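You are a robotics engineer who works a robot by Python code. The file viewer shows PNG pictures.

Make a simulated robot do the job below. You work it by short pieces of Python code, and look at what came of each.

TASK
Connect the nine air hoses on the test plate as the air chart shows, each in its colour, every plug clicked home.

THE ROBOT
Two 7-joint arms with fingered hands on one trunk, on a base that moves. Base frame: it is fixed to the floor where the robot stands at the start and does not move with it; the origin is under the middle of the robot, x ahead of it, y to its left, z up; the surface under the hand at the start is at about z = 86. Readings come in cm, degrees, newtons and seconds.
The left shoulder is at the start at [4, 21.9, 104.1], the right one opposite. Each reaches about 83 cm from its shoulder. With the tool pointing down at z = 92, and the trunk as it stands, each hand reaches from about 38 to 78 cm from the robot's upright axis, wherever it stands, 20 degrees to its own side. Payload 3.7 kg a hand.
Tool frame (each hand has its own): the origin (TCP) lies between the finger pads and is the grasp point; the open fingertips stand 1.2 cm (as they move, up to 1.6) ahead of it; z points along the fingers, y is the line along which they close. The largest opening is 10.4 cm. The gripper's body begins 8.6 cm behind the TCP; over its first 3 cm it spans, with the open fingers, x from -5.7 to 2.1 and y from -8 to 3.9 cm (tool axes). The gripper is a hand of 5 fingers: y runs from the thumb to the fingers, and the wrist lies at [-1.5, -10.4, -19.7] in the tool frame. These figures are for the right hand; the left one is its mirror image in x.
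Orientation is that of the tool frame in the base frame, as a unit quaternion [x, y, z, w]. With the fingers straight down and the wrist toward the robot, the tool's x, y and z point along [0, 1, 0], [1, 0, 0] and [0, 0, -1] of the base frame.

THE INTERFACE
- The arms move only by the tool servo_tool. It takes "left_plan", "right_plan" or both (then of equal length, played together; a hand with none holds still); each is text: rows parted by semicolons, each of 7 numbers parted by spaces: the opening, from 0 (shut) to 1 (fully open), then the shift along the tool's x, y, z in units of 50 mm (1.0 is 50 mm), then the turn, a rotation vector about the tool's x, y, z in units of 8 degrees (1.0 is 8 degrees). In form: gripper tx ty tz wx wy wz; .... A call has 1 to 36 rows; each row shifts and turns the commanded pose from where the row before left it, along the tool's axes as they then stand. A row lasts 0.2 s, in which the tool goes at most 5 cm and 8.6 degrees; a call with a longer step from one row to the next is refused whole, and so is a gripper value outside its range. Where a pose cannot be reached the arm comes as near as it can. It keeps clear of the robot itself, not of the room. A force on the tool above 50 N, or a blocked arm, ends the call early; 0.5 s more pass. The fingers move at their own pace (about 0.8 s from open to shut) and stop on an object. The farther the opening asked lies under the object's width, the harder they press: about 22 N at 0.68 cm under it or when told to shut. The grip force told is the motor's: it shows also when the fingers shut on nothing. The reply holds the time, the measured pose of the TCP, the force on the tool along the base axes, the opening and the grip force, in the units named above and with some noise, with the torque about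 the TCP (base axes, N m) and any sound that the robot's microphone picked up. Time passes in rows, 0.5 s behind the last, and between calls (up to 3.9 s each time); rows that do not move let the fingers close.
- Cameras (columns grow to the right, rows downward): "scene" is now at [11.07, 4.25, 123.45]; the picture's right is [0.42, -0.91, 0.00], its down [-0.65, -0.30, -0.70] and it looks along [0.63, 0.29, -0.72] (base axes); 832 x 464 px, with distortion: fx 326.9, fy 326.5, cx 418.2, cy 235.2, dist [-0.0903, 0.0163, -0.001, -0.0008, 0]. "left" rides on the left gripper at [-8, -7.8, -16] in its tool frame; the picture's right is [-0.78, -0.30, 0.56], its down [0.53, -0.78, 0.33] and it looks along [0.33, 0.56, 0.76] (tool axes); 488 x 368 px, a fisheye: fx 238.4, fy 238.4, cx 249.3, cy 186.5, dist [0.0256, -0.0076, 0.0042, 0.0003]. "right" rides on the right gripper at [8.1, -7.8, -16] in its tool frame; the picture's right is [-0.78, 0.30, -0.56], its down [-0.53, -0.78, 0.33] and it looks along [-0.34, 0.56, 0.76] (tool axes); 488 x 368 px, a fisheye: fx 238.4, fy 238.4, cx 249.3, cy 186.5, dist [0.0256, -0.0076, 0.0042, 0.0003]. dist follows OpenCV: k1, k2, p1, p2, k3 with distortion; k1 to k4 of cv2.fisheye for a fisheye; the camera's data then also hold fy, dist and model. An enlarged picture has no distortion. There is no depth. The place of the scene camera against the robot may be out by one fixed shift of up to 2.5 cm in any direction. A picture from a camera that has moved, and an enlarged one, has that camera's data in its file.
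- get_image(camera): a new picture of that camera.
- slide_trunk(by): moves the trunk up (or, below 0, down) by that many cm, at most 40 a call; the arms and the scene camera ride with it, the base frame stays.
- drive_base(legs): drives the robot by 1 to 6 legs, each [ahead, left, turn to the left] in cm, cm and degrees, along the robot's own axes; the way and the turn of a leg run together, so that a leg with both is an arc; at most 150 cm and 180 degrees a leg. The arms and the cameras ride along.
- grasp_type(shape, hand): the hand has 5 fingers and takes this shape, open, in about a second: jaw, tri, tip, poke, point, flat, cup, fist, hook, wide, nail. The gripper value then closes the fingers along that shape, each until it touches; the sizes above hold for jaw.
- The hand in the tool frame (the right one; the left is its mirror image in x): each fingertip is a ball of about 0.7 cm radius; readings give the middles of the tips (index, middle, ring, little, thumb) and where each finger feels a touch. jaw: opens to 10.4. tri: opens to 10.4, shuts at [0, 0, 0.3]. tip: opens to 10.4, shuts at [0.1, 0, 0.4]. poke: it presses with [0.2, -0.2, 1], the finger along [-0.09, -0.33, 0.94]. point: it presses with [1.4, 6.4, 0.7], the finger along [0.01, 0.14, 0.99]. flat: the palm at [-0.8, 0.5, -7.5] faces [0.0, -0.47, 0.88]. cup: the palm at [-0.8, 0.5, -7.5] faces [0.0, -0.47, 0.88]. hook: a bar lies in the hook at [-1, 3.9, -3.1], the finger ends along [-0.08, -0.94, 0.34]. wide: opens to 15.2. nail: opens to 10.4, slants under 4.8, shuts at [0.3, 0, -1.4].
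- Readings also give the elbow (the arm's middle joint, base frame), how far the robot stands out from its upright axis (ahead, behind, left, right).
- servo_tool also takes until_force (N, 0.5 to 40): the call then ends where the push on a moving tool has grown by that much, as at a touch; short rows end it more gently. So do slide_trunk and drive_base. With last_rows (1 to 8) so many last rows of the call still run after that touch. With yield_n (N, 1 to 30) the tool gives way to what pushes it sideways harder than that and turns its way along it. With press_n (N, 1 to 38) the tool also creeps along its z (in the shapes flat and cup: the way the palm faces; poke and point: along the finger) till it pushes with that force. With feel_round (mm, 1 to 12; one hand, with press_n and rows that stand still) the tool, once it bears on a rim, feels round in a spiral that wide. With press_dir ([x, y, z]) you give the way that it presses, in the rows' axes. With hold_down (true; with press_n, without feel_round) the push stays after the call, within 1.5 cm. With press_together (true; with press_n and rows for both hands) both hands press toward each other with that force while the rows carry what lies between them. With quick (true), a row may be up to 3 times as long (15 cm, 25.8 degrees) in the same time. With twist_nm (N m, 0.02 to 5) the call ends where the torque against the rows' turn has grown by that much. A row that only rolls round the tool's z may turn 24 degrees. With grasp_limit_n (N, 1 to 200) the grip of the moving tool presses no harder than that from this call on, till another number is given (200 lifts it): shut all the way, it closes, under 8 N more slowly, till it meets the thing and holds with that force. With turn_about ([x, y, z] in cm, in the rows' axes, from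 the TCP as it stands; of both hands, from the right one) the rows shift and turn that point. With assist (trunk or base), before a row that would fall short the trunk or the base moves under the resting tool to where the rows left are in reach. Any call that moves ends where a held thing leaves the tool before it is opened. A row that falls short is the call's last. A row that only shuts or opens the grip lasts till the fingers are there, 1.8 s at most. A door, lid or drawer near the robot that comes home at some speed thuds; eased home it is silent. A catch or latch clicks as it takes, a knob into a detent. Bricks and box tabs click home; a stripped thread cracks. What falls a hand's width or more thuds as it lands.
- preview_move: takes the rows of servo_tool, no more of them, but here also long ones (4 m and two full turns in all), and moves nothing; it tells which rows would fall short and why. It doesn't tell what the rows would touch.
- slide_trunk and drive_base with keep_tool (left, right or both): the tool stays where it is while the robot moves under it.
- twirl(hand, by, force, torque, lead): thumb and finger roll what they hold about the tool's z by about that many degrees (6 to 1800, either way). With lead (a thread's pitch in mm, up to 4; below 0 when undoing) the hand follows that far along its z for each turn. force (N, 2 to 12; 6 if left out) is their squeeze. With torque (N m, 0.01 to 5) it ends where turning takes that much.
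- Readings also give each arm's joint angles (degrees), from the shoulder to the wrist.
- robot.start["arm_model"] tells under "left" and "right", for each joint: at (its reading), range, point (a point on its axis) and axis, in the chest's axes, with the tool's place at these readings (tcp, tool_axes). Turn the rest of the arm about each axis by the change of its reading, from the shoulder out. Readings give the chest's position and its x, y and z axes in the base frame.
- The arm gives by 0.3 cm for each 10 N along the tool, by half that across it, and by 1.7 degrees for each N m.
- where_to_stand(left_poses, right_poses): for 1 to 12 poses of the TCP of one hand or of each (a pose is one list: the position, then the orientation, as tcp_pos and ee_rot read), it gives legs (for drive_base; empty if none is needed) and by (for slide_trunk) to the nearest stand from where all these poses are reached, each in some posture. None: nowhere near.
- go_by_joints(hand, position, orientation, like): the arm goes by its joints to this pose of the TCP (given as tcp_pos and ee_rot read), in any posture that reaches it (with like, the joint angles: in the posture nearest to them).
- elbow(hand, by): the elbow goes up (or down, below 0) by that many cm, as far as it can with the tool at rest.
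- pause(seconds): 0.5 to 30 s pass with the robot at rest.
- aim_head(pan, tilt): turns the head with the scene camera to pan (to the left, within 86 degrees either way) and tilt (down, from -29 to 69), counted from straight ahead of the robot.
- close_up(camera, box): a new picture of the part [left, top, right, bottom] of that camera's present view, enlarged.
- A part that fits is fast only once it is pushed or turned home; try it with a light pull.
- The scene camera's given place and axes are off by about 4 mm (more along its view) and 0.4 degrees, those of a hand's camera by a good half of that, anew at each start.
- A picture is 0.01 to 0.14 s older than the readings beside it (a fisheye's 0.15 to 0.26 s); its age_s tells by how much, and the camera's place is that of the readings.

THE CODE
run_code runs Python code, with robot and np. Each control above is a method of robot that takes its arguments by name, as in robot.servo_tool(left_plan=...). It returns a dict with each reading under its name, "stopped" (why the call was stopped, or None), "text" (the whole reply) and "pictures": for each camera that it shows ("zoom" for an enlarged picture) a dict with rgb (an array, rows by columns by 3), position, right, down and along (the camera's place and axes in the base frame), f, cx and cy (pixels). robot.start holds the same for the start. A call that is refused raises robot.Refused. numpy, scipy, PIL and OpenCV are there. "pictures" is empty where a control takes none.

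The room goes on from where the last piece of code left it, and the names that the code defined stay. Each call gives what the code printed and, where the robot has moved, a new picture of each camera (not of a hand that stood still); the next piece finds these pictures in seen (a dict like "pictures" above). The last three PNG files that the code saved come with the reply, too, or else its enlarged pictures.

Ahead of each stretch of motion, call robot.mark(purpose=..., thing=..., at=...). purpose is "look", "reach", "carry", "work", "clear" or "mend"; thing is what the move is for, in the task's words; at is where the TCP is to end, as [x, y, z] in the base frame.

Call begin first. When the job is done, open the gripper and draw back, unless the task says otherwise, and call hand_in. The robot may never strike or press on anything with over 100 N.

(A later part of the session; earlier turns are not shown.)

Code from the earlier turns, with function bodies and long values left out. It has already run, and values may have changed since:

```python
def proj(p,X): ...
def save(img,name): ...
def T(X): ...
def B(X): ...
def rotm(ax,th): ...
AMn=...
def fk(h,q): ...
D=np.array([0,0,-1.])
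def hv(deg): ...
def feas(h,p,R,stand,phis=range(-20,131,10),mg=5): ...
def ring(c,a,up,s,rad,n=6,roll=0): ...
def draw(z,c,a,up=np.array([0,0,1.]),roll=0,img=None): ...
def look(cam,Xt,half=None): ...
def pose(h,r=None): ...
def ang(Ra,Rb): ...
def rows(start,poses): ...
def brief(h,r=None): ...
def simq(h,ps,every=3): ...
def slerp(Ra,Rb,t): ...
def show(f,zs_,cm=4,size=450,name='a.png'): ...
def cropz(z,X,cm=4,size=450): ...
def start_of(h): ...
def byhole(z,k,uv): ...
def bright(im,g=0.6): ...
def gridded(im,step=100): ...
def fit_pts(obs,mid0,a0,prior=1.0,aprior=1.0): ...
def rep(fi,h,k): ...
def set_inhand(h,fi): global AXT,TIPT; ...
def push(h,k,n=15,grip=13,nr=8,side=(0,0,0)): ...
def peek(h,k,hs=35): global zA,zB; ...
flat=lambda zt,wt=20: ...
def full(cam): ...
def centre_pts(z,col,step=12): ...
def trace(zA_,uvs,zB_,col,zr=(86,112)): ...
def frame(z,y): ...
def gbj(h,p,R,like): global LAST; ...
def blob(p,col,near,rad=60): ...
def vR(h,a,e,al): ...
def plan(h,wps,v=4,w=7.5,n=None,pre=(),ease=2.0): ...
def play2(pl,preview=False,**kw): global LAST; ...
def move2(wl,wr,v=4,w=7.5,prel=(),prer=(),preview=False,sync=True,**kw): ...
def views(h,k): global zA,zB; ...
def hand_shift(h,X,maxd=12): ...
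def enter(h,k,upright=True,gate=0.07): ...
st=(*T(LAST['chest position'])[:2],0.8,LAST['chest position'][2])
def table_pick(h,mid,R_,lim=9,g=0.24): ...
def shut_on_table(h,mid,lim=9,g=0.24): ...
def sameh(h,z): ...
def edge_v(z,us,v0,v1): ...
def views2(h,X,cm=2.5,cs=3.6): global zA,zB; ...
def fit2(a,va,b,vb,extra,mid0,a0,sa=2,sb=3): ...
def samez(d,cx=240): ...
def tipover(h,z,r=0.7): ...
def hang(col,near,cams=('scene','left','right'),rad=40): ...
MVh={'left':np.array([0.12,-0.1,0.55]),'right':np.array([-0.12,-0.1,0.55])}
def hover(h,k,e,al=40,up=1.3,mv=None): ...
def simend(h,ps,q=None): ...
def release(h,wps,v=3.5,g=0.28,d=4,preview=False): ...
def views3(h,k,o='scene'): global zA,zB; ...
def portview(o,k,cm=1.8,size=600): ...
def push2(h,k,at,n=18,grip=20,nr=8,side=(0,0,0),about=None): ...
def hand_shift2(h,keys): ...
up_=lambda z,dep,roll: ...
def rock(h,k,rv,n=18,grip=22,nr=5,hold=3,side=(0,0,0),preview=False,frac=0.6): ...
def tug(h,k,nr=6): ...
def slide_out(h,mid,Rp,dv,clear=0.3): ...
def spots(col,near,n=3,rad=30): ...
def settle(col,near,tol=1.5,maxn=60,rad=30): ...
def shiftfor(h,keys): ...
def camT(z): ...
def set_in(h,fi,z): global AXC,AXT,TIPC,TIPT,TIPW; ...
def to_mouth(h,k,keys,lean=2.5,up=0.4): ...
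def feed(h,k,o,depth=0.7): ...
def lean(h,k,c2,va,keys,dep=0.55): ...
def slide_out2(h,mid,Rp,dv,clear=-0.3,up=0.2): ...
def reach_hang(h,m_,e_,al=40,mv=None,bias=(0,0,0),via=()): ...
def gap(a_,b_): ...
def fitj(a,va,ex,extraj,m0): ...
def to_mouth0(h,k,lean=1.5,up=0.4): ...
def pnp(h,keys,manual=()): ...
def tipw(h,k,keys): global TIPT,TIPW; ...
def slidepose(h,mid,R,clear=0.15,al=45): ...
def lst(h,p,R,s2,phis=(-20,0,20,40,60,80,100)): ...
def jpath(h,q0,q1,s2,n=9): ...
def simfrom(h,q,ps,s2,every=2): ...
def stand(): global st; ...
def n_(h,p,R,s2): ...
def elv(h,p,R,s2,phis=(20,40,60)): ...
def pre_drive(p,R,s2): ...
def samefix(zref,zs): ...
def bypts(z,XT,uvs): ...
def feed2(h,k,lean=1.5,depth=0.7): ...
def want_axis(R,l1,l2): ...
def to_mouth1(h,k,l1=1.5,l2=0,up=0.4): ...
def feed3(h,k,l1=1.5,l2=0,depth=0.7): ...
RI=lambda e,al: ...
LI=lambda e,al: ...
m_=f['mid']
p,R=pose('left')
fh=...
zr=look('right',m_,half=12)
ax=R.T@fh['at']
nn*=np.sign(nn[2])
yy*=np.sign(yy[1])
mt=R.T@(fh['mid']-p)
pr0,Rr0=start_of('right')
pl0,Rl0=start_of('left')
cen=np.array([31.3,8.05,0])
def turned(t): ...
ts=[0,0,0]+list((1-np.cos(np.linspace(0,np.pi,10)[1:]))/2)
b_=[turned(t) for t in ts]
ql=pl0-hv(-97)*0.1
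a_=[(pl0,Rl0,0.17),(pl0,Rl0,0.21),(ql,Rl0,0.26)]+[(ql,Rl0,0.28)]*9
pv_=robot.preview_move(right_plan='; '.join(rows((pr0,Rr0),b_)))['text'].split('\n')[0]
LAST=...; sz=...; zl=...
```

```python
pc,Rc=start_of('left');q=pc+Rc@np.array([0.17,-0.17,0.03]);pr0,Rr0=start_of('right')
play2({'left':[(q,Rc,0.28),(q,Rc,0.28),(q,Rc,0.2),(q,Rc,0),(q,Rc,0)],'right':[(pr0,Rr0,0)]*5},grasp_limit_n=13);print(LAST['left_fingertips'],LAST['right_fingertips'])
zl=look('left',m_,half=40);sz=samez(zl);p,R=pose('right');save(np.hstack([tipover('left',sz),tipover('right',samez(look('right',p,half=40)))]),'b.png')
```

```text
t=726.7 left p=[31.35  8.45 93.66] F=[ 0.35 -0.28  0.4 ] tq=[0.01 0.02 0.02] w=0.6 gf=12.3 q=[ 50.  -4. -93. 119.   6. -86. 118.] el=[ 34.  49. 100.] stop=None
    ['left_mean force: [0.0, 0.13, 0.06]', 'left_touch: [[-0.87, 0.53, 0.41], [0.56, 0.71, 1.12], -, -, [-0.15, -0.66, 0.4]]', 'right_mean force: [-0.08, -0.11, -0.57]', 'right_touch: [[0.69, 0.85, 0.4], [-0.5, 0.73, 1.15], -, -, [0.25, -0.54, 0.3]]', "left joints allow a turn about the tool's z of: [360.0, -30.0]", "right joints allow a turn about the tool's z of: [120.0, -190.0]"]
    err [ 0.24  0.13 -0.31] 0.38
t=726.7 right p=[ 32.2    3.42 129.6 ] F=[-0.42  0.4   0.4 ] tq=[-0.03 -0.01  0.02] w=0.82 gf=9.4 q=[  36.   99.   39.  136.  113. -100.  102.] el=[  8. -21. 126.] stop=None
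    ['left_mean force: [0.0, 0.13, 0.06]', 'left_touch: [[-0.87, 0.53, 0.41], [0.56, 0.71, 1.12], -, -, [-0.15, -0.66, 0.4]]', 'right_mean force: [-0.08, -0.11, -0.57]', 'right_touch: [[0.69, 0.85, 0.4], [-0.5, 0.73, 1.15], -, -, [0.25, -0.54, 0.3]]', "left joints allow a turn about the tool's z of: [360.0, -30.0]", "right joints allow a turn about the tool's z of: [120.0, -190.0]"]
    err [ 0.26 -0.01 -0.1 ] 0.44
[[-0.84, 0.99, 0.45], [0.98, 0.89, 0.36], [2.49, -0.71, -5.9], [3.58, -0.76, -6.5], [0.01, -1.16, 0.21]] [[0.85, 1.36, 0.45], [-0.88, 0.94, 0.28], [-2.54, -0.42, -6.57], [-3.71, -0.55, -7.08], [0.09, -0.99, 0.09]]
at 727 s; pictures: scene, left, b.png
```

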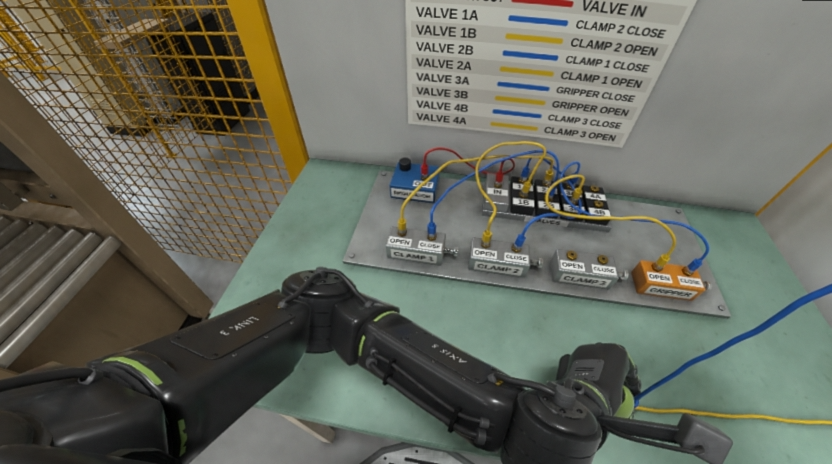

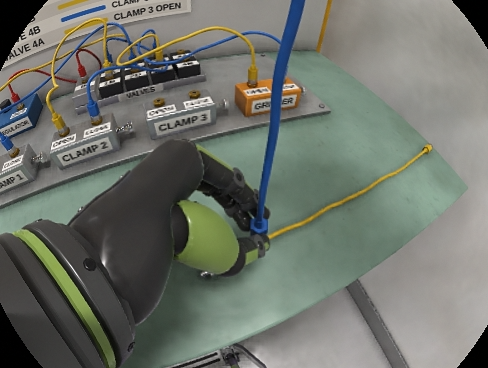

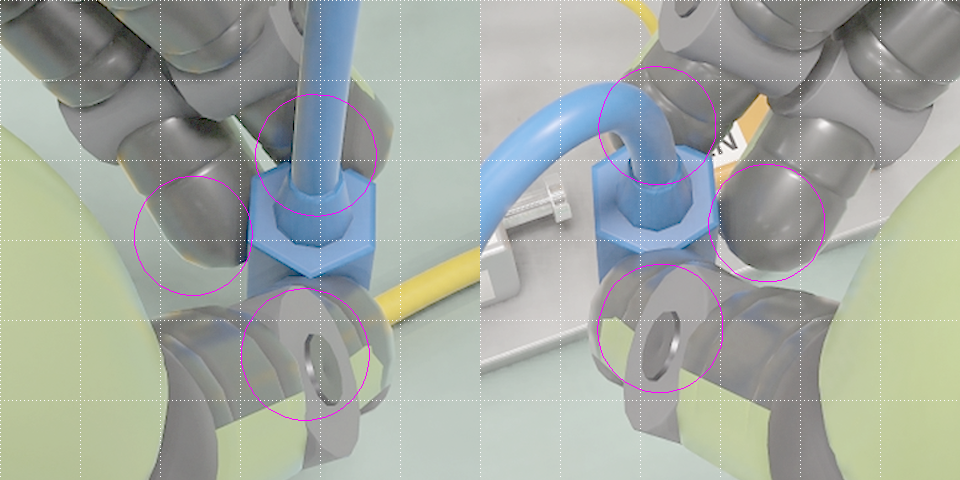

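```python
from PIL import Image
for c in ('scene','left','right'):
    p=full(c);Image.fromarray(np.array(p['rgb']).astype('uint8')).resize((p['rgb'].shape[1]*2,p['rgb'].shape[0]*2)).save(f'/tmp/{c}_now.png')
brief('left');brief('right');print(LAST['text'])
```

```text
t=726.7 left p=[31.35  8.45 93.66] F=[ 0.35 -0.28  0.4 ] tq=[0.01 0.02 0.02] w=0.6 gf=12.3 q=[ 50.  -4. -93. 119.   6. -86. 118.] el=[ 34.  49. 100.] stop=None
    ['left_mean force: [0.0, 0.13, 0.06]', 'left_touch: [[-0.87, 0.53, 0.41], [0.56, 0.71, 1.12], -, -, [-0.15, -0.66, 0.4]]', 'right_mean force: [-0.08, -0.11, -0.57]', 'right_touch: [[0.69, 0.85, 0.4], [-0.5, 0.73, 1.15], -, -, [0.25, -0.54, 0.3]]', "left joints allow a turn about the tool's z of: [360.0, -30.0]", "right joints allow a turn about the tool's z of: [120.0, -190.0]"]
t=726.7 right p=[ 32.2    3.42 129.6 ] F=[-0.42  0.4   0.4 ] tq=[-0.03 -0.01  0.02] w=0.82 gf=9.4 q=[  36.   99.   39.  136.  113. -100.  102.] el=[  8. -21. 126.] stop=None
    ['left_mean force: [0.0, 0.13, 0.06]', 'left_touch: [[-0.87, 0.53, 0.41], [0.56, 0.71, 1.12], -, -, [-0.15, -0.66, 0.4]]', 'right_mean force: [-0.08, -0.11, -0.57]', 'right_touch: [[0.69, 0.85, 0.4], [-0.5, 0.73, 1.15], -, -, [0.25, -0.54, 0.3]]', "left joints allow a turn about the tool's z of: [360.0, -30.0]", "right joints allow a turn about the tool's z of: [120.0, -190.0]"]
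time_s: 726.7
left_tcp_pos: [28.79, 15.02, 93.66]
left_ee_rot: [0.633, 0.693, -0.231, 0.255]
left_force: [0.4, -0.2, 0.4]
left_mean force: [0.0, 0.13, 0.06]
left_ft_torque: [0.01, 0.02, 0.02]
left_grip_width: 0.6
left_gripper_force: 12.3
left_shape: tri
left_fingertips: [[-0.84, 0.99, 0.45], [0.98, 0.89, 0.36], [2.49, -0.71, -5.9], [3.58, -0.76, -6.5], [0.01, -1.16, 0.21]]
left_touch: [[-0.87, 0.53, 0.41], [0.56, 0.71, 1.12], -, -, [-0.15, -0.66, 0.4]]
left_joint angles: [50.0, -4.2, -92.9, 118.7, 5.7, -86.0, 117.7]
left_elbow: [22.7, 55.71, 99.76]
right_tcp_pos: [30.7, 10.29, 129.6]
right_ee_rot: [0.803, 0.507, 0.27, -0.162]
right_force: [-0.5, 0.3, 0.4]
right_mean force: [-0.08, -0.11, -0.57]
right_ft_torque: [-0.03, -0.02, 0.02]
right_grip_width: 0.82
right_gripper_force: 9.4
right_shape: tri
right_fingertips: [[0.85, 1.36, 0.45], [-0.88, 0.94, 0.28], [-2.54, -0.42, -6.57], [-3.71, -0.55, -7.08], [0.09, -0.99, 0.09]]
right_touch: [[0.69, 0.85, 0.4], [-0.5, 0.73, 1.15], -, -, [0.25, -0.54, 0.3]]
right_joint angles: [36.3, 98.7, 38.6, 135.8, 113.0, -100.5, 102.4]
right_elbow: [12.75, -19.14, 125.93]
left joints allow a turn about the tool's z of: [360.0, -30.0]
right joints allow a turn about the tool's z of: [120.0, -190.0]
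trunk travel left (down, up): [-43.8, 3.3]
robot x, y, heading: [-0.77, 32.35, 12.8]
stands out: [36.0, 31.7, 27.4, 60.5]
chest position: [-0.47, 32.19, 120.08]
chest axes: [[0.9748, 0.2232, -0.0004], [-0.2232, 0.9748, 0.0023], [0.0009, -0.0022, 1.0]]
head pan, tilt: [10.1, 50.0]
at 727 s; pictures: scene_now.png, left_now.png, right_now.png
```

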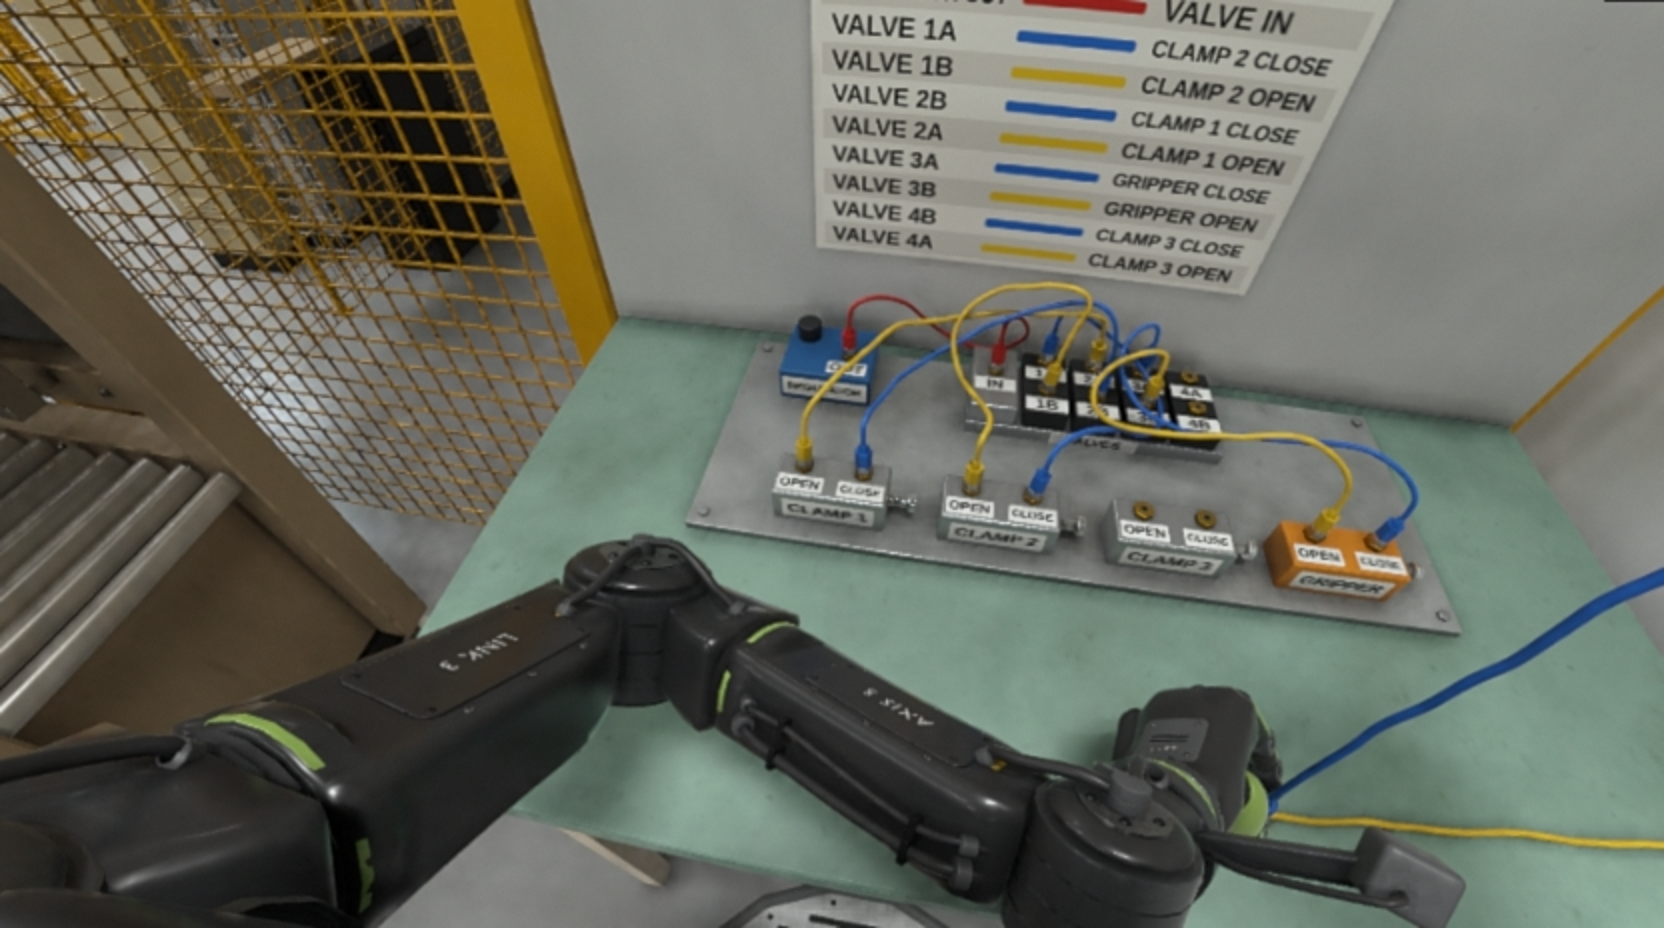

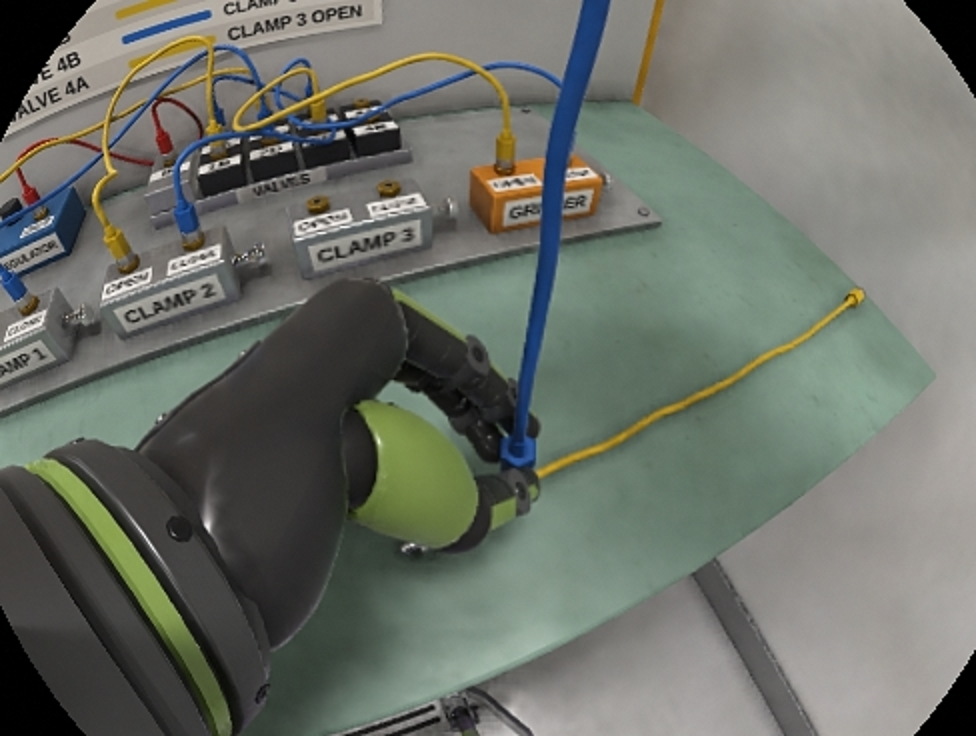

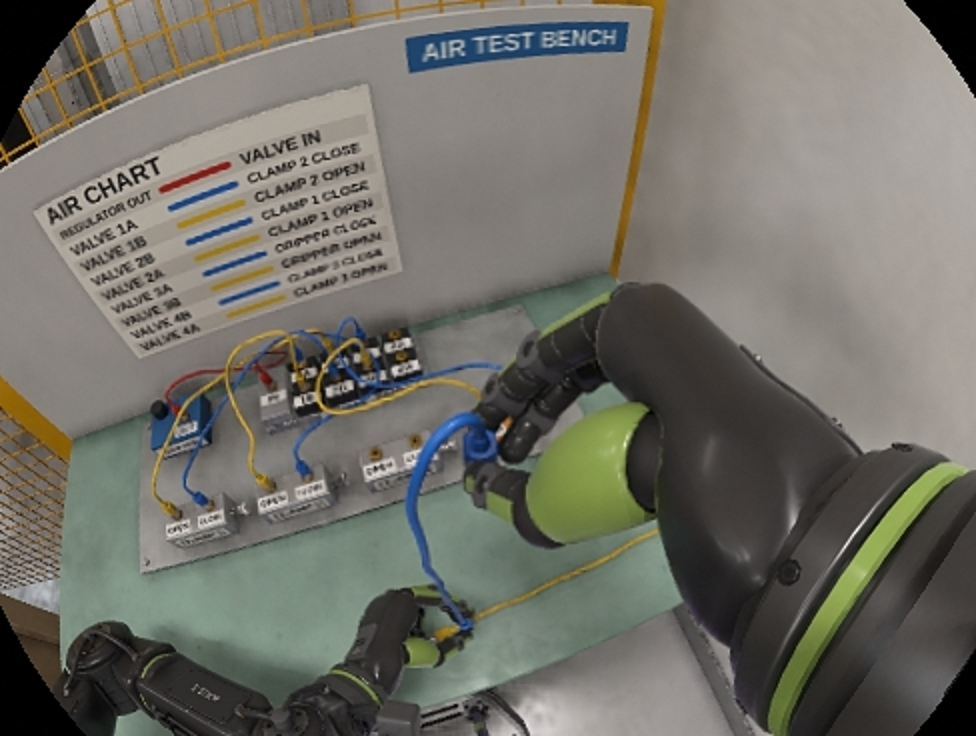

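```python
SR=(5.5,16,-10,120.3);SM=(6,24,-5,120.3)
for s2 in (st,SM,SR):
    print('stand',np.round(s2,1))
    for k in ('4B','4A'):
        for e in (50,60,70,85):
            print(' ',k,e,[ (al,n_('right',*hover('right',k,e,al),s2)) for al in (30,35,40)])
    for k in ('C3C','C3O'):
        for e in (-45,-55,-65,-75):
            print(' ',k,e,[ (al,n_('left',*hover('left',k,e,al),s2)) for al in (30,35,40,45)])
print(AMn['right']['rng'])
```

```text
stand [  6.6  31.7   0.3 120.3]
  4B 50 [(30, '-10..130'), (35, '-10..120'), (40, '-10..120')]
  4B 60 [(30, '-10..120'), (35, '-10..120'), (40, '-10..120')]
  4B 70 [(30, '-10..130'), (35, '-10..120'), (40, '-10..120')]
  4B 85 [(30, '-10..130'), (35, '-10..120'), (40, '-10..110')]
  4A 50 [(30, '-10..130'), (35, '-10..130'), (40, '-10..130')]
  4A 60 [(30, '-10..130'), (35, '-10..130'), (40, '-10..130')]
  4A 70 [(30, '-10..130'), (35, '-10..130'), (40, '-10..130')]
  4A 85 [(30, '-10..120'), (35, '-10..120'), (40, '-10..110')]
  C3C -45 [(30, '-'), (35, '-'), (40, '-'), (45, '-')]
  C3C -55 [(30, '-'), (35, '-'), (40, '70..80'), (45, '50..90')]
  C3C -65 [(30, '70..90'), (35, '50..100'), (40, '40..110'), (45, '30..120')]
  C3C -75 [(30, '50..110'), (35, '40..120'), (40, '30..130'), (45, '20..120')]
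  C3O -45 [(30, '60..100'), (35, '50..100'), (40, '40..100'), (45, '30..90')]
  C3O -55 [(30, '40..120'), (35, '30..120'), (40, '20..110'), (45, '20..100')]
  C3O -65 [(30, '30..130'), (35, '20..130'), (40, '20..120'), (45, '10..110')]
  C3O -75 [(30, '20..130'), (35, '20..130'), (40, '10..130'), (45, '10..120')]
stand [  6.   24.   -5.  120.3]
  4B 50 [(30, '-10..130'), (35, '-10..130'), (40, '-10..130')]
  4B 60 [(30, '-10..130'), (35, '-10..130'), (40, '-10..130')]
  4B 70 [(30, '-10..130'), (35, '-10..130'), (40, '-10..130')]
  4B 85 [(30, '-10..130'), (35, '-10..130'), (40, '-10..120')]
  4A 50 [(30, '-10..130'), (35, '-10..130'), (40, '-10..130')]
  4A 60 [(30, '-10..130'), (35, '-10..130'), (40, '-10..130')]
  4A 70 [(30, '-10..130'), (35, '-10..130'), (40, '-10..130')]
  4A 85 [(30, '-10..130'), (35, '-10..120'), (40, '-10..110')]
  C3C -45 [(30, '30..130'), (35, '20..110'), (40, '20..100'), (45, '10..90')]
  C3C -55 [(30, '20..130'), (35, '10..120'), (40, '10..110'), (45, '10..100')]
  C3C -65 [(30, '10..130'), (35, '10..130'), (40, '10..120'), (45, '0..110')]
  C3C -75 [(30, '10..130'), (35, '0..130'), (40, '0..120'), (45, '0..110')]
  C3O -45 [(30, '10..120'), (35, '10..100'), (40, '0..90'), (45, '0..90')]
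  C3O -55 [(30, '10..130'), (35, '0..110'), (40, '0..100'), (45, '0..100')]
  C3O -65 [(30, '0..130'), (35, '0..120'), (40, '0..110'), (45, '-10..110')]
  C3O -75 [(30, '0..130'), (35, '0..130'), (40, '-10..120'), (45, '-10..110')]
stand [  5.5  16.  -10.  120.3]
  4B 50 [(30, '0..130'), (35, '-10..130'), (40, '-10..130')]
  4B 60 [(30, '-10..130'), (35, '-10..130'), (40, '-10..130')]
  4B 70 [(30, '-10..130'), (35, '-10..130'), (40, '-10..130')]
  4B 85 [(30, '-10..130'), (35, '-10..130'), (40, '-10..120')]
  4A 50 [(30, '0..130'), (35, '0..130'), (40, '-10..130')]
  4A 60 [(30, '-10..130'), (35, '-10..130'), (40, '-10..130')]
  4A 70 [(30, '-10..130'), (35, '-10..130'), (40, '-10..130')]
  4A 85 [(30, '-10..130'), (35, '-10..130'), (40, '-10..120')]
  C3C -45 [(30, '0..20,70..110'), (35, '0..100'), (40, '0..90'), (45, '-10..90,130..130')]
  C3C -55 [(30, '0..120'), (35, '0..110'), (40, '-10..100'), (45, '-10..100')]
  C3C -65 [(30, '0..130'), (35, '-10..120'), (40, '-10..110'), (45, '-10..100')]
  C3C -75 [(30, '-10..130'), (35, '-10..130'), (40, '-10..120'), (45, '-10..110')]
  C3O -45 [(30, '0..20,70..110'), (35, '-10..100'), (40, '-10..90'), (45, '-10..90,130..130')]
  C3O -55 [(30, '-10..120'), (35, '-10..110'), (40, '-10..100'), (45, '-10..100')]
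  C3O -65 [(30, '-10..130'), (35, '-10..120'), (40, '-10..110'), (45, '-10..110')]
  C3O -75 [(30, '-10..130'), (35, '-10..130'), (40, '-10..120'), (45, '-10..110')]
[[ -66.  170.]
 [ -23.  147.]
 [-147.  147.]
 [   2.  144.]
 [-164.  164.]
 [-115.  115.]
 [-172.  172.]]
at 727 s; pictures: none, as the robot has not moved
```

```python
z=look('scene',[70,7,94],half=70);save(bright(z['rgb'],.8),'b.png')
pR,RR=pose('right');pL,RL=pose('left')
ph,Rhh=hover('right','4B',70,33,up=1.6)
print(ph)
wR=[(np.array([50,1.5,124.]),slerp(RR,Rhh,0.4),0),(np.array([66,3,108.]),slerp(RR,Rhh,0.9),0),(ph+[0,0,3.5],Rhh,0),(ph,Rhh,0)]
psR=plan('right',wR,v=2.6,ease=3);N=len(psR);print(N)
wL=[(np.array([38,11,98.]),LI(-85,40),0),(np.array([47,13,101.]),LI(-68,40),0)]
psL=plan('left',wL,n=N,ease=3)
simq('right',psR);simq('left',psL);print(gap(psL,psR));print([round(float(np.linalg.norm(a[0]-b[0]))) for a,b in zip(psL,psR)])
play2({'left':psL,'right':psR},True)
```

```text
[71.12  4.73 96.08]
25
0 True [  35.   99.   38.  136.  112. -100.  102.] [  9. -22. 126.]
3 True [ 27.  99.  33. 132. 103. -91.  95.] [ 10. -22. 126.]
6 True [ 15. 103.  27. 126.  96. -75.  89.] [ 11. -21. 128.]
9 True [ -2. 110.  26. 119.  93. -57.  84.] [ 13. -20. 132.]
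12 True [-18. 117.  27. 112.  91. -43.  82.] [ 17. -18. 134.]
15 True [-34. 123.  29. 103.  91. -30.  80.] [ 22. -16. 134.]
18 True [-49. 130.  32.  93.  93. -21.  76.] [ 28. -14. 133.]
21 True [-63. 137.  35.  83.  94. -13.  74.] [ 33. -11. 129.]
24 True [-65. 141.  28.  81.  86.  -5.  87.] [ 34.  -9. 129.]
0 True [ 50.  -4. -93. 118.   5. -86. 118.] [ 34.  50. 100.]
3 True [ 51.  -4. -91. 119.   6. -88. 118.] [ 35.  50. 100.]
6 True [ 52.  -4. -88. 119.   7. -91. 119.] [ 35.  50. 101.]
9 True [ 53.  -4. -85. 119.   8. -94. 119.] [ 36.  50. 101.]
12 True [ 54.  -4. -83. 118.   9. -96. 119.] [ 36.  50. 102.]
15 True [ 55.  -4. -81. 116.   9. -99. 120.] [ 36.  49. 102.]
18 True [  56.   -5.  -78.  114.    9. -100.  121.] [ 37.  49. 103.]
21 True [  57.   -6.  -77.  111.    9. -101.  122.] [ 37.  49. 103.]
24 True [  57.   -6.  -76.  109.    9. -102.  122.] [ 37.  48. 104.]
[22, 23, 23, 23, 24, 24, 25, 26, 27, 27, 28, 29, 28, 27, 27, 26, 26, 26, 26, 26, 26, 24, 22, 22, 21]
[36, 36, 36, 35, 34, 33, 33, 32, 32, 31, 30, 29, 29, 28, 27, 27, 26, 26, 26, 27, 27, 27, 26, 26, 26]
25 rows ['every row is in reach']
at 727 s; pictures: scene, b.png
```

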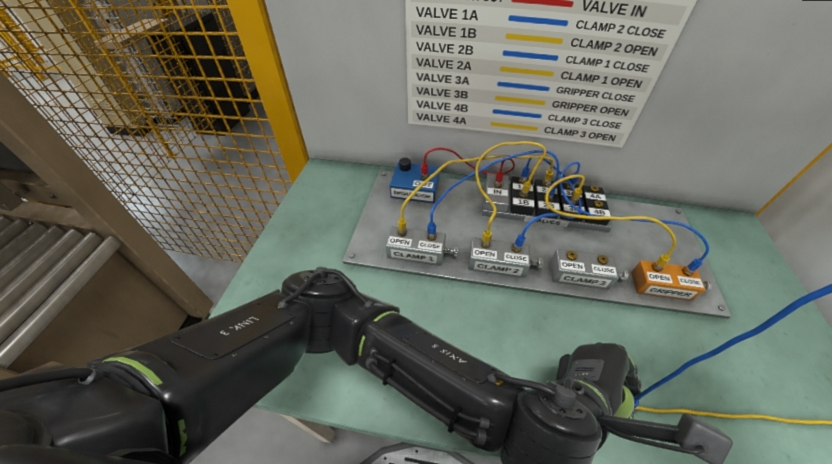

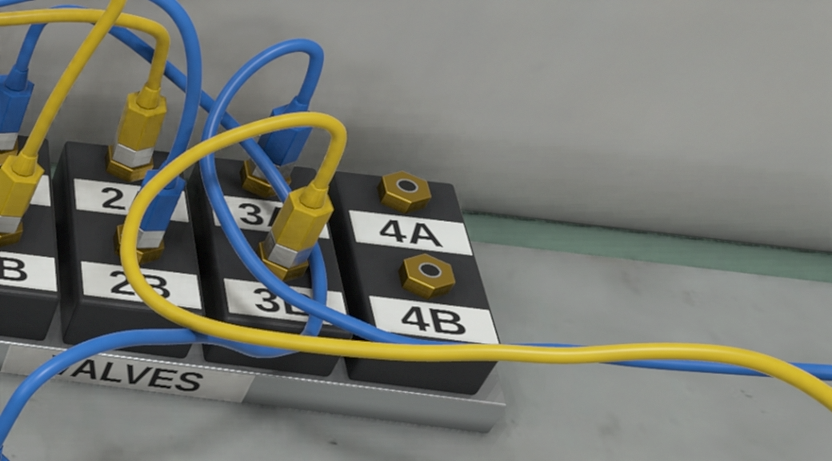

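```python
for i in (0,4,8,12,16,20,24):
    p_,R_,_=psR[i];print(i,p_.round())
    for x in feas('right',p_,R_,st,phis=range(0,131,15),mg=0):
        if x[1][5]<0 or True: print('    ',x[0],x[1].round().astype(int).tolist(),x[2].round().astype(int).tolist(),round(x[3]))
    if i>=8: break
```

```text
0 [ 33.   3. 129.]
     30 [140, 85, -63, 136, 110, -109, 105] [13, -22, 124] 6
     30 [140, 85, -63, 136, -70, 109, -75] [13, -22, 124] 6
4 [ 41.   2. 128.]
     45 [83, 79, -20, 131, 93, -105, 95] [18, -21, 121] 10
     45 [83, 79, -20, 131, -87, 105, -85] [18, -21, 121] 10
8 [ 50.   2. 124.]
     45 [64, 65, -13, 122, 74, -102, 81] [24, -19, 116] 13
     45 [64, 65, -13, 122, -106, 102, -99] [24, -19, 116] 13
     60 [79, 77, -35, 122, 81, -89, 84] [20, -21, 120] 22
     60 [79, 77, -35, 122, -99, 89, -96] [20, -21, 120] 22
     75 [145, 81, -108, 122, 87, -76, 85] [15, -21, 125] 22
     75 [145, 81, -108, 122, -93, 76, -95] [15, -21, 125] 22
at 727 s; pictures: none, as the robot has not moved
```

```python
q0=np.array(LAST['right_joint angles'])
Rc_=rotm([0,0,1],np.radians(st[2]));c_=np.array([st[0],st[1],st[3]])
for pt,tt in (([52,2,121.],0.45),([58,3,114.],0.7),([61,3,110.],0.8)):
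    R_=slerp(RR,Rhh,tt)
    for x in feas('right',pt,R_,st,phis=(30,45,60),mg=5):
        if x[1][5]<0:
            P=[];A=[]
            for t in np.linspace(0,1,11):
                o=fk('right',q0*(1-t)+x[1]*t);P.append(Rc_@o[0]+c_);A.append(ang(Rc_@o[1],slerp(RR,R_,t)))
            P=np.array(P);print(pt,x[0],x[1].round(),x[2].round(),'maxdist',np.linalg.norm(P-pL,axis=1).max().round(1),'dev',np.linalg.norm(P-np.linspace(P[0],P[-1],11),axis=1).max().round(1),'ang',round(max(A)))
print(lst('right',ph,Rhh,st))
```

```text
[52, 2, 121.0] 45 [  56.   62.  -10.  122.   69. -100.   79.] [ 25. -18. 113.] maxdist 36.8 dev 3.8 ang 6
[52, 2, 121.0] 60 [ 67.  74. -28. 122.  76. -87.  83.] [ 21. -20. 118.] maxdist 36.7 dev 3.0 ang 6
[58, 3, 114.0] 30 [  45.   41.   -1.  115.   50. -102.   60.] [ 29. -11. 105.] maxdist 37.3 dev 6.7 ang 8
[58, 3, 114.0] 45 [ 47.  53. -12. 115.  59. -91.  68.] [ 26. -15. 109.] maxdist 37.1 dev 5.8 ang 8
[58, 3, 114.0] 60 [ 55.  65. -27. 115.  66. -79.  74.] [ 24. -19. 114.] maxdist 36.9 dev 5.2 ang 9
[61, 3, 110.0] 30 [ 41.  38.  -2. 109.  47. -95.  54.] [ 29. -10. 103.] maxdist 37.8 dev 8.2 ang 10
[61, 3, 110.0] 45 [ 43.  50. -13. 109.  55. -85.  62.] [ 26. -14. 107.] maxdist 37.5 dev 7.3 ang 10
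[61, 3, 110.0] 60 [ 51.  61. -29. 109.  62. -74.  69.] [ 25. -17. 111.] maxdist 37.2 dev 6.6 ang 11
-20 [44, -2, 27, 81, 10, -84, 8] el[34, 10, 99] | 0 [40, 10, 12, 81, 23, -80, 21] el[32, 4, 98] | 20 [39, 23, -4, 81, 35, -73, 33] el[31, -2, 99] | 40 [42, 35, -21, 81, 46, -64, 44] el[30, -8, 102] | 60 [51, 46, -42, 81, 56, -54, 54] el[30, -12, 107] | 80 [66, 53, -69, 81, 64, -42, 63] el[30, -14, 113] | 100 [87, 54, -102, 81, 72, -30, 71] el[31, -15, 119]
at 727 s; pictures: none, as the robot has not moved
```

```python
robot.mark(purpose='carry',thing='blue hose to valve 4B',at=B(ph).round(1).tolist())
gbj('right',np.array([58,3,114.]),slerp(RR,Rhh,0.7),[55,62,-25,115,64,-81,73])
brief('left');print(LAST['right_fingertips'],LAST['left_fingertips'])
wR=[(np.array([68,4,105.]),slerp(RR,Rhh,0.95),0),(ph+[0,0,3],Rhh,0),(ph,Rhh,0)]
psR=plan('right',wR,v=2.0,ease=3);N=len(psR);print(N)
psL=plan('left',wL,n=N,ease=3)
simq('right',psR);simq('left',psL);print(gap(psL,psR));print([round(float(np.linalg.norm(a[0]-b[0]))) for a,b in zip(psL,psR)])
play2({'left':psL,'right':psR},True)
```

```text
Traceback (most recent call last):
  File "code387", line 2, in <module>
    gbj('right',np.array([58,3,114.]),slerp(RR,Rhh,0.7),[55,62,-25,115,64,-81,73])
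    ~~~^^^^^^^^^^^^^^^^^^^^^^^^^^^^^^^^^^^^^^^^^^^^^^^^^^^^^^^^^^^^^^^^^^^^^^^^^^^
  File "code81", line 14, in gbj
    LAST=robot.go_by_joints(hand=h,position=B(p).tolist(),orientation=Rot.from_matrix(RT@R).as_quat().tolist(),like=[float(x) for x in like]);CMD[h]=(np.array(p,float),R);brief(h)
Refused: it found no way there; nothing moved
at 727 s; pictures: scene
```

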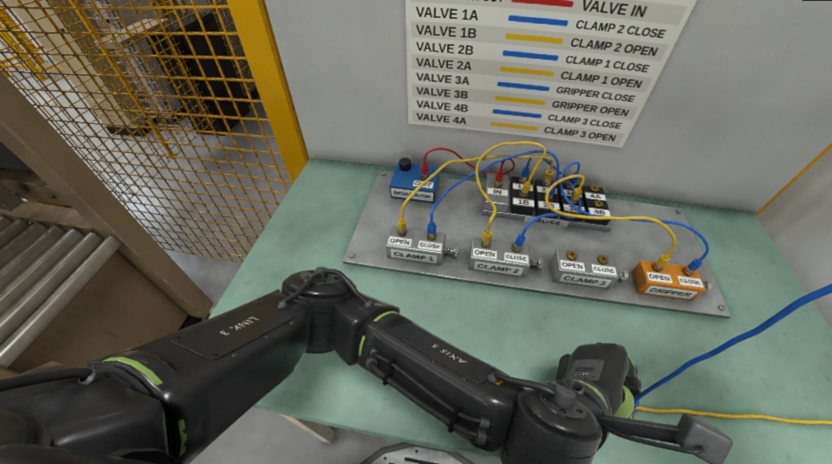

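```python
ok=False
for pt,tt,lk in (([58,3,114.],0.7,[47,53,-12,115,59,-91,68]),([54,2,119.],0.55,[62,70,-27,120,72,-85,80]),([52,2,121.],0.45,[67,74,-28,122,76,-87,83]),([48,2,125.],0.35,[70,75,-22,125,82,-96,87])):
    try:
        gbj('right',np.array(pt),slerp(RR,Rhh,tt),lk);ok=True;break
    except robot.Refused as e: print(pt,e)
brief('left');print(LAST['right_fingertips'],LAST['left_fingertips'])
```

```text
[58, 3, 114.0] it found no way there; nothing moved
[54, 2, 119.0] it found no way there; nothing moved
[52, 2, 121.0] it found no way there; nothing moved
[48, 2, 125.0] it found no way there; nothing moved
t=726.7 left p=[31.35  8.45 93.66] F=[ 0.35 -0.28  0.4 ] tq=[0.01 0.02 0.02] w=0.6 gf=12.3 q=[ 50.  -4. -93. 119.   6. -86. 118.] el=[ 34.  49. 100.] stop=None
    ['left_mean force: [0.0, 0.13, 0.06]', 'left_touch: [[-0.87, 0.53, 0.41], [0.56, 0.71, 1.12], -, -, [-0.15, -0.66, 0.4]]', 'right_mean force: [-0.08, -0.11, -0.57]', 'right_touch: [[0.69, 0.85, 0.4], [-0.5, 0.73, 1.15], -, -, [0.25, -0.54, 0.3]]', "left joints allow a turn about the tool's z of: [360.0, -30.0]", "right joints allow a turn about the tool's z of: [120.0, -190.0]"]
[[0.85, 1.36, 0.45], [-0.88, 0.94, 0.28], [-2.54, -0.42, -6.57], [-3.71, -0.55, -7.08], [0.09, -0.99, 0.09]] [[-0.84, 0.99, 0.45], [0.98, 0.89, 0.36], [2.49, -0.71, -5.9], [3.58, -0.76, -6.5], [0.01, -1.16, 0.21]]
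at 727 s; pictures: scene
```

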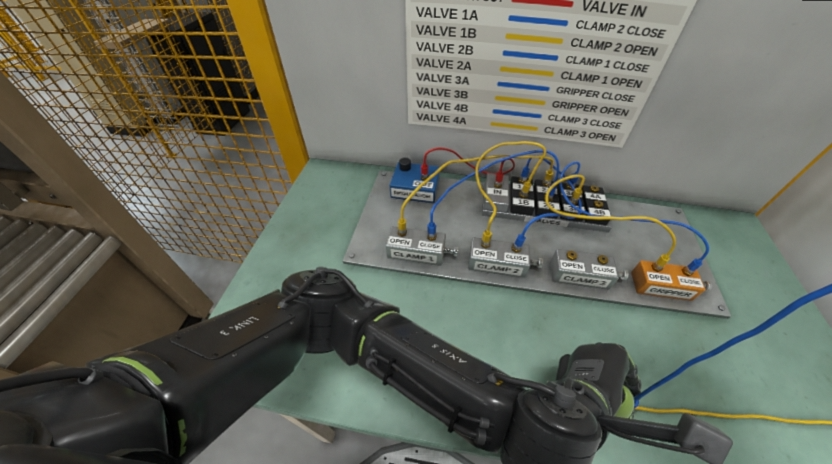

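```python
for via in ([[37,1,122],[46,0,114],[60,2,108]],[[35,0,120],[44,-1,112],[60,2,107]],[[36,3,120],[45,3,113],[60,3,108]],[[34,2,118],[44,1,111],[60,3,107]]):
    wR=[(np.array(v_,float),slerp(RR,Rhh,t_),0) for v_,t_ in zip(via,(0.1,0.35,0.8))]+[(ph+[-2,0,7],Rhh,0),(ph,Rhh,0)]
    psR=plan('right',wR,v=2.4,ease=3);print(via,len(psR));simq('right',psR,4)
```

```text
[[37, 1, 122], [46, 0, 114], [60, 2, 108]] 26
0 True [  36.   98.   38.  136.  112. -101.  102.] [  9. -22. 125.]
4 True [  32.   75.   35.  142.   95. -111.   96.] [ 16. -21. 115.]
8 True [  21.   61.   29.  140.   73. -106.   80.] [ 18. -18. 107.]
12 True [ 25.  58.   9. 128.  61. -91.  71.] [ 19. -17. 106.]
16 True [ 38.  50. -10. 110.  54. -83.  60.] [ 25. -14. 105.]
20 True [ 47.  39. -20.  91.  49. -76.  51.] [ 30. -10. 104.]
24 True [ 43.  36. -22.  81.  46. -65.  45.] [ 30.  -8. 102.]
25 True [ 43.  36. -22.  81.  46. -64.  45.] [ 30.  -8. 102.]
[[35, 0, 120], [44, -1, 112], [60, 2, 107]] 28
0 True [  36.   97.   38.  136.  112. -101.  102.] [  9. -22. 125.]
4 False [  19.   76.   53.  143.  101. -112.   95.] [ 14. -22. 114.]
5 False [  12.   72.   56.  143.   97. -111.   90.] [ 14. -21. 112.]
6 False [   4.   69.   58.  143.   92. -107.   85.] [ 13. -21. 110.]
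7 False [  -3.   67.   58.  143.   88. -102.   82.] [ 11. -20. 109.]
8 False [ -8.  66.  56. 143.  83. -96.  80.] [ 10. -20. 109.]
9 False [-10.  65.  52. 143.  77. -92.  79.] [ 10. -20. 108.]
12 True [-10.  73.  35. 135.  69. -75.  78.] [ 11. -21. 112.]
16 True [-21. 110.  17. 119.  72. -35.  91.] [ 17. -20. 130.]
20 True [-44. 128.  27. 101.  81. -19.  89.] [ 26. -15. 133.]
24 True [-62. 137.  32.  84.  93. -11.  77.] [ 33. -11. 130.]
27 True [-65. 141.  28.  81.  86.  -5.  87.] [ 34.  -9. 129.]
[[36, 3, 120], [45, 3, 113], [60, 3, 108]] 27
0 True [  36.   98.   38.  137.  112. -101.  102.] [  9. -22. 125.]
3 False [  32.   85.   39.  143.  105. -106.  102.] [ 13. -22. 119.]
4 False [  22.   82.   45.  143.  101. -105.   99.] [ 13. -22. 118.]
5 False [   8.   80.   52.  143.   97. -101.   96.] [ 13. -22. 116.]
6 False [ -5.  80.  58. 143.  93. -96.  93.] [ 12. -22. 116.]
7 False [-17.  80.  61. 143.  88. -89.  91.] [ 11. -22. 116.]
8 False [-26.  80.  63. 143.  83. -83.  91.] [ 10. -22. 116.]
9 False [-31.  82.  62. 143.  77. -78.  92.] [ 10. -22. 117.]
12 True [-37.  91.  53. 134.  69. -62.  93.] [ 13. -22. 121.]
16 True [-47. 107.  48. 115.  71. -43.  88.] [ 20. -20. 126.]
20 True [-59. 123.  48.  95.  80. -29.  81.] [ 27. -16. 128.]
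24 True [-65. 138.  33.  82.  89. -10.  80.] [ 33. -11. 129.]
26 True [-65. 141.  28.  81.  86.  -5.  87.] [ 34.  -9. 129.]
[[34, 2, 118], [44, 1, 111], [60, 3, 107]] 28
0 True [  36.   98.   38.  137.  112. -101.  102.] [  9. -22. 125.]
3 False [  32.   83.   42.  143.  107. -110.  102.] [ 13. -22. 119.]
4 False [  20.   79.   51.  143.  104. -110.   98.] [ 14. -22. 116.]
5 False [   4.   76.   61.  143.  102. -107.   93.] [ 12. -22. 114.]
6 False [ -11.   73.   70.  143.   98. -101.   87.] [ 10. -21. 112.]
7 False [-25.  72.  74. 143.  94. -93.  83.] [  8. -21. 112.]
8 False [-35.  72.  76. 143.  89. -85.  82.] [  7. -21. 113.]
9 False [-43.  73.  76. 143.  83. -78.  83.] [  6. -21. 114.]
10 False [-48.  75.  75. 143.  77. -73.  85.] [  6. -22. 115.]
12 True [-51.  81.  68. 139.  69. -65.  88.] [  9. -22. 117.]
16 True [-57.  99.  61. 122.  67. -50.  88.] [ 17. -21. 123.]
20 True [-65. 116.  59. 102.  73. -37.  82.] [ 25. -18. 126.]
24 True [-65. 134.  40.  84.  88. -16.  77.] [ 32. -12. 128.]
27 True [-65. 141.  28.  81.  86.  -5.  87.] [ 34.  -9. 129.]
at 727 s; pictures: none, as the robot has not moved
```

```python
via=[[38,0.8,122.5],[47,0,114.5],[60,2,108]]
wR=[(np.array(v_,float),slerp(RR,Rhh,t_),0) for v_,t_ in zip(via,(0.1,0.35,0.8))]+[(ph+[-2,-0.3,7],Rhh,0),(ph,Rhh,0)]
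psR=plan('right',wR,v=2.2,ease=3);N=len(psR);simq('right',psR,3)
wL=[(np.array([37,13,97.5]),LI(-88,40),0),(np.array([43,16,100]),LI(-76,40),0),(np.array([47.5,15,101.]),LI(-66,40),0)]
psL=plan('left',wL,n=N,ease=3);simq('left',psL,5)
print(gap(psL,psR));print([round(float(np.linalg.norm(a[0]-b[0]))) for a,b in zip(psL,psR)])
play2({'left':psL,'right':psR},True)
```

```text
0 True [  36.   98.   38.  136.  112. -101.  102.] [  9. -22. 125.]
3 True [  34.   85.   35.  140.  101. -106.   99.] [ 13. -22. 119.]
6 True [  27.   72.   32.  141.   86. -107.   90.] [ 17. -21. 113.]
9 True [  21.   65.   25.  138.   73. -100.   81.] [ 17. -19. 109.]
12 True [ 22.  63.  12. 130.  65. -90.  75.] [ 18. -19. 108.]
15 True [ 33.  59.  -5. 120.  59. -84.  68.] [ 21. -17. 107.]
18 True [ 40.  51. -14. 107.  55. -80.  60.] [ 25. -15. 106.]
21 True [ 47.  43. -21.  94.  51. -75.  53.] [ 29. -11. 105.]
24 True [ 46.  38. -24.  84.  49. -67.  48.] [ 30.  -9. 104.]
27 True [ 44.  37. -25.  81.  48. -63.  46.] [ 30.  -9. 103.]
0 True [ 50.  -4. -93. 118.   5. -86. 118.] [ 34.  50. 100.]
5 True [ 51.  -2. -89. 122.   7. -90. 118.] [ 35.  51. 100.]
10 True [ 53.   1. -85. 124.  10. -93. 118.] [ 36.  52. 101.]
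15 True [ 55.   2. -81. 124.  11. -97. 119.] [ 36.  53. 102.]
20 True [  56.    2.  -78.  121.   11. -100.  121.] [ 37.  53. 103.]
25 True [  58.   -2.  -76.  113.    9. -103.  123.] [ 37.  50. 104.]
27 True [  58.   -3.  -76.  112.    9. -103.  123.] [ 37.  50. 104.]
[22, 22, 21, 21, 21, 21, 21, 21, 22, 23, 23, 23, 23, 23, 23, 23, 24, 24, 24, 25, 25, 26, 26, 26, 25, 23, 22, 22]
[36, 35, 34, 32, 30, 29, 28, 26, 25, 24, 24, 23, 23, 23, 23, 24, 24, 24, 25, 25, 26, 26, 27, 27, 27, 26, 26, 26]
28 rows ['every row is in reach']
at 727 s; pictures: scene
```

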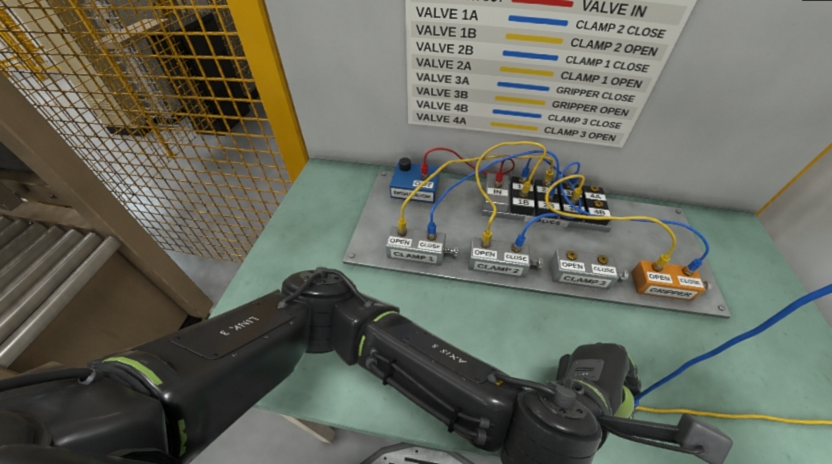

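```python
p,R=pose('right');X=p+R@MVh['right']
zA=look('right',X,half=36);zl=look('left',X,half=30) if 0<proj(full('left'),B(X))[1]<368 else None
a=cropz(zA,B(X),2.5,600);sz=samez(look('right',X,half=40))
save(gridded(bright(a['rgb'],.6)),'a.png');save(gridded(tipover('right',sz)),'b.png');print(R.T@D, LAST['right_fingertips'])
```

```text
[-0.6  -0.01  0.8 ] [[0.85, 1.36, 0.45], [-0.88, 0.94, 0.28], [-2.54, -0.42, -6.57], [-3.71, -0.55, -7.08], [0.09, -0.99, 0.09]]
at 727 s; pictures: a.png, b.png
```

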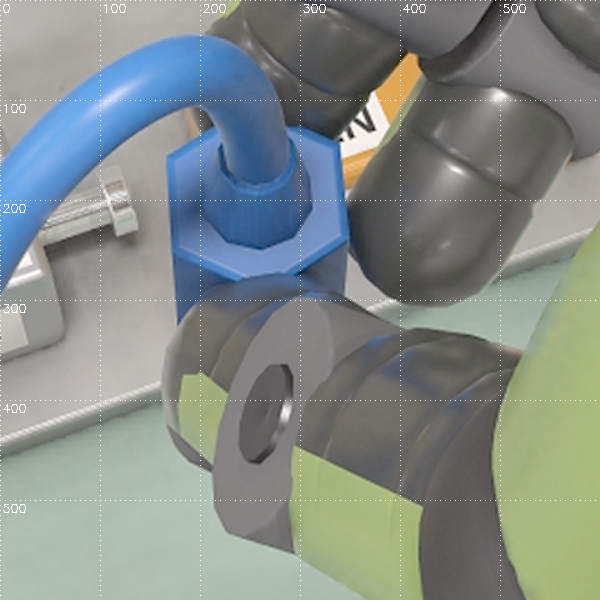

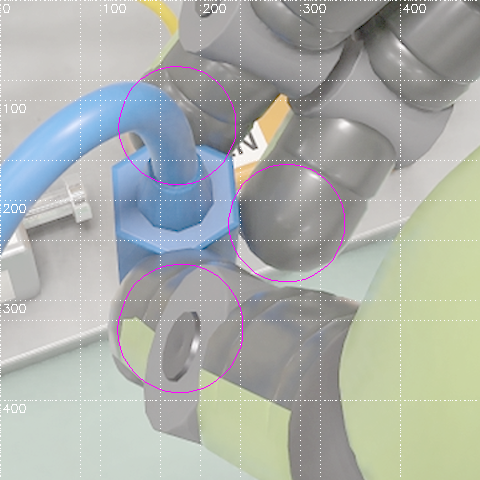

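```python
va=[(168,157),(172,249),(263,278),(348,236),(340,145),None]
fi=fit2(a,va,None,[],[(a,None,-1,(178,320),2),(a,None,-3,(346,300),2)],X,D);rep(fi,'right','4B')
show(fi,[a],cm=2.5,size=600)
```

```text
cost 8.2 axis [-0.05  0.05 -1.  ] | tool mid [0.12 0.13 0.83] axis [-0.59 -0.08  0.8 ] | tip-port [-38.62  -0.96  35.05]
at 727 s; pictures: a.png
```

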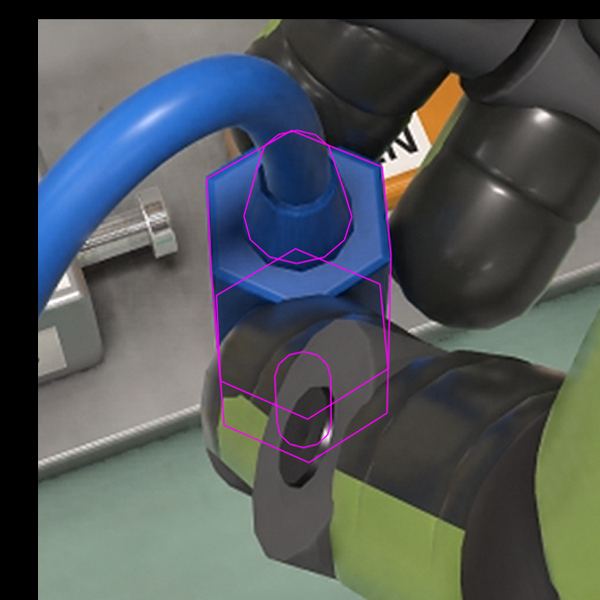

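```python
p,R=pose('right');MIDT=R.T@(fi['mid']-p);AX0=R.T@fi['at']
ph,Rhh=hover('right','4B',70,36,up=1.3,mv=MIDT)
wR=[(np.array(v_,float),slerp(RR,Rhh,t_),0) for v_,t_ in zip(via,(0.1,0.35,0.8))]+[(ph+[-2,-0.3,7],Rhh,0),(ph,Rhh,0)]
psR=plan('right',wR,v=2.2,ease=3);N=len(psR);psL=plan('left',wL,n=N,ease=3)
robot.mark(purpose='carry',thing='blue hose to valve 4B',at=B(ph).round(1).tolist())
play2({'left':psL,'right':psR},grasp_limit_n=13)
```

```text
t=733.2 left p=[ 47.48  15.   101.22] F=[-0.34 -1.05  0.3 ] tq=[-0.   -0.02  0.01] w=0.5 gf=13.1 q=[  62.   -2.  -79.  112.   13. -103.  128.] el=[ 38.  51. 106.] stop=None
    ['left_touch: [[-0.9, 0.62, 0.44], [0.56, 0.69, 1.13], -, -, [-0.15, -0.6, 0.44]]', 'right_touch: [[0.72, 0.91, 0.33], [-0.4, 0.63, 1.12], -, -, [0.31, -0.45, 0.26]]', "left joints allow a turn about the tool's z of: [340.0, -50.0]", "right joints allow a turn about the tool's z of: [100.0, -80.0]"]
    err [ 0.02  0.   -0.22] 0.19
t=733.2 right p=[70.65  4.54 95.83] F=[ 0.2  -0.04  0.  ] tq=[-0.   -0.02  0.03] w=0.65 gf=9.2 q=[ 42.  40. -26.  82.  52. -59.  48.] el=[ 29. -10. 103.] stop=None
    ['left_touch: [[-0.9, 0.62, 0.44], [0.56, 0.69, 1.13], -, -, [-0.15, -0.6, 0.44]]', 'right_touch: [[0.72, 0.91, 0.33], [-0.4, 0.63, 1.12], -, -, [0.31, -0.45, 0.26]]', "left joints allow a turn about the tool's z of: [340.0, -50.0]", "right joints allow a turn about the tool's z of: [100.0, -80.0]"]
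    err [ 0.2  -0.17  0.03] 0.3
at 733 s; pictures: scene, right, left
```

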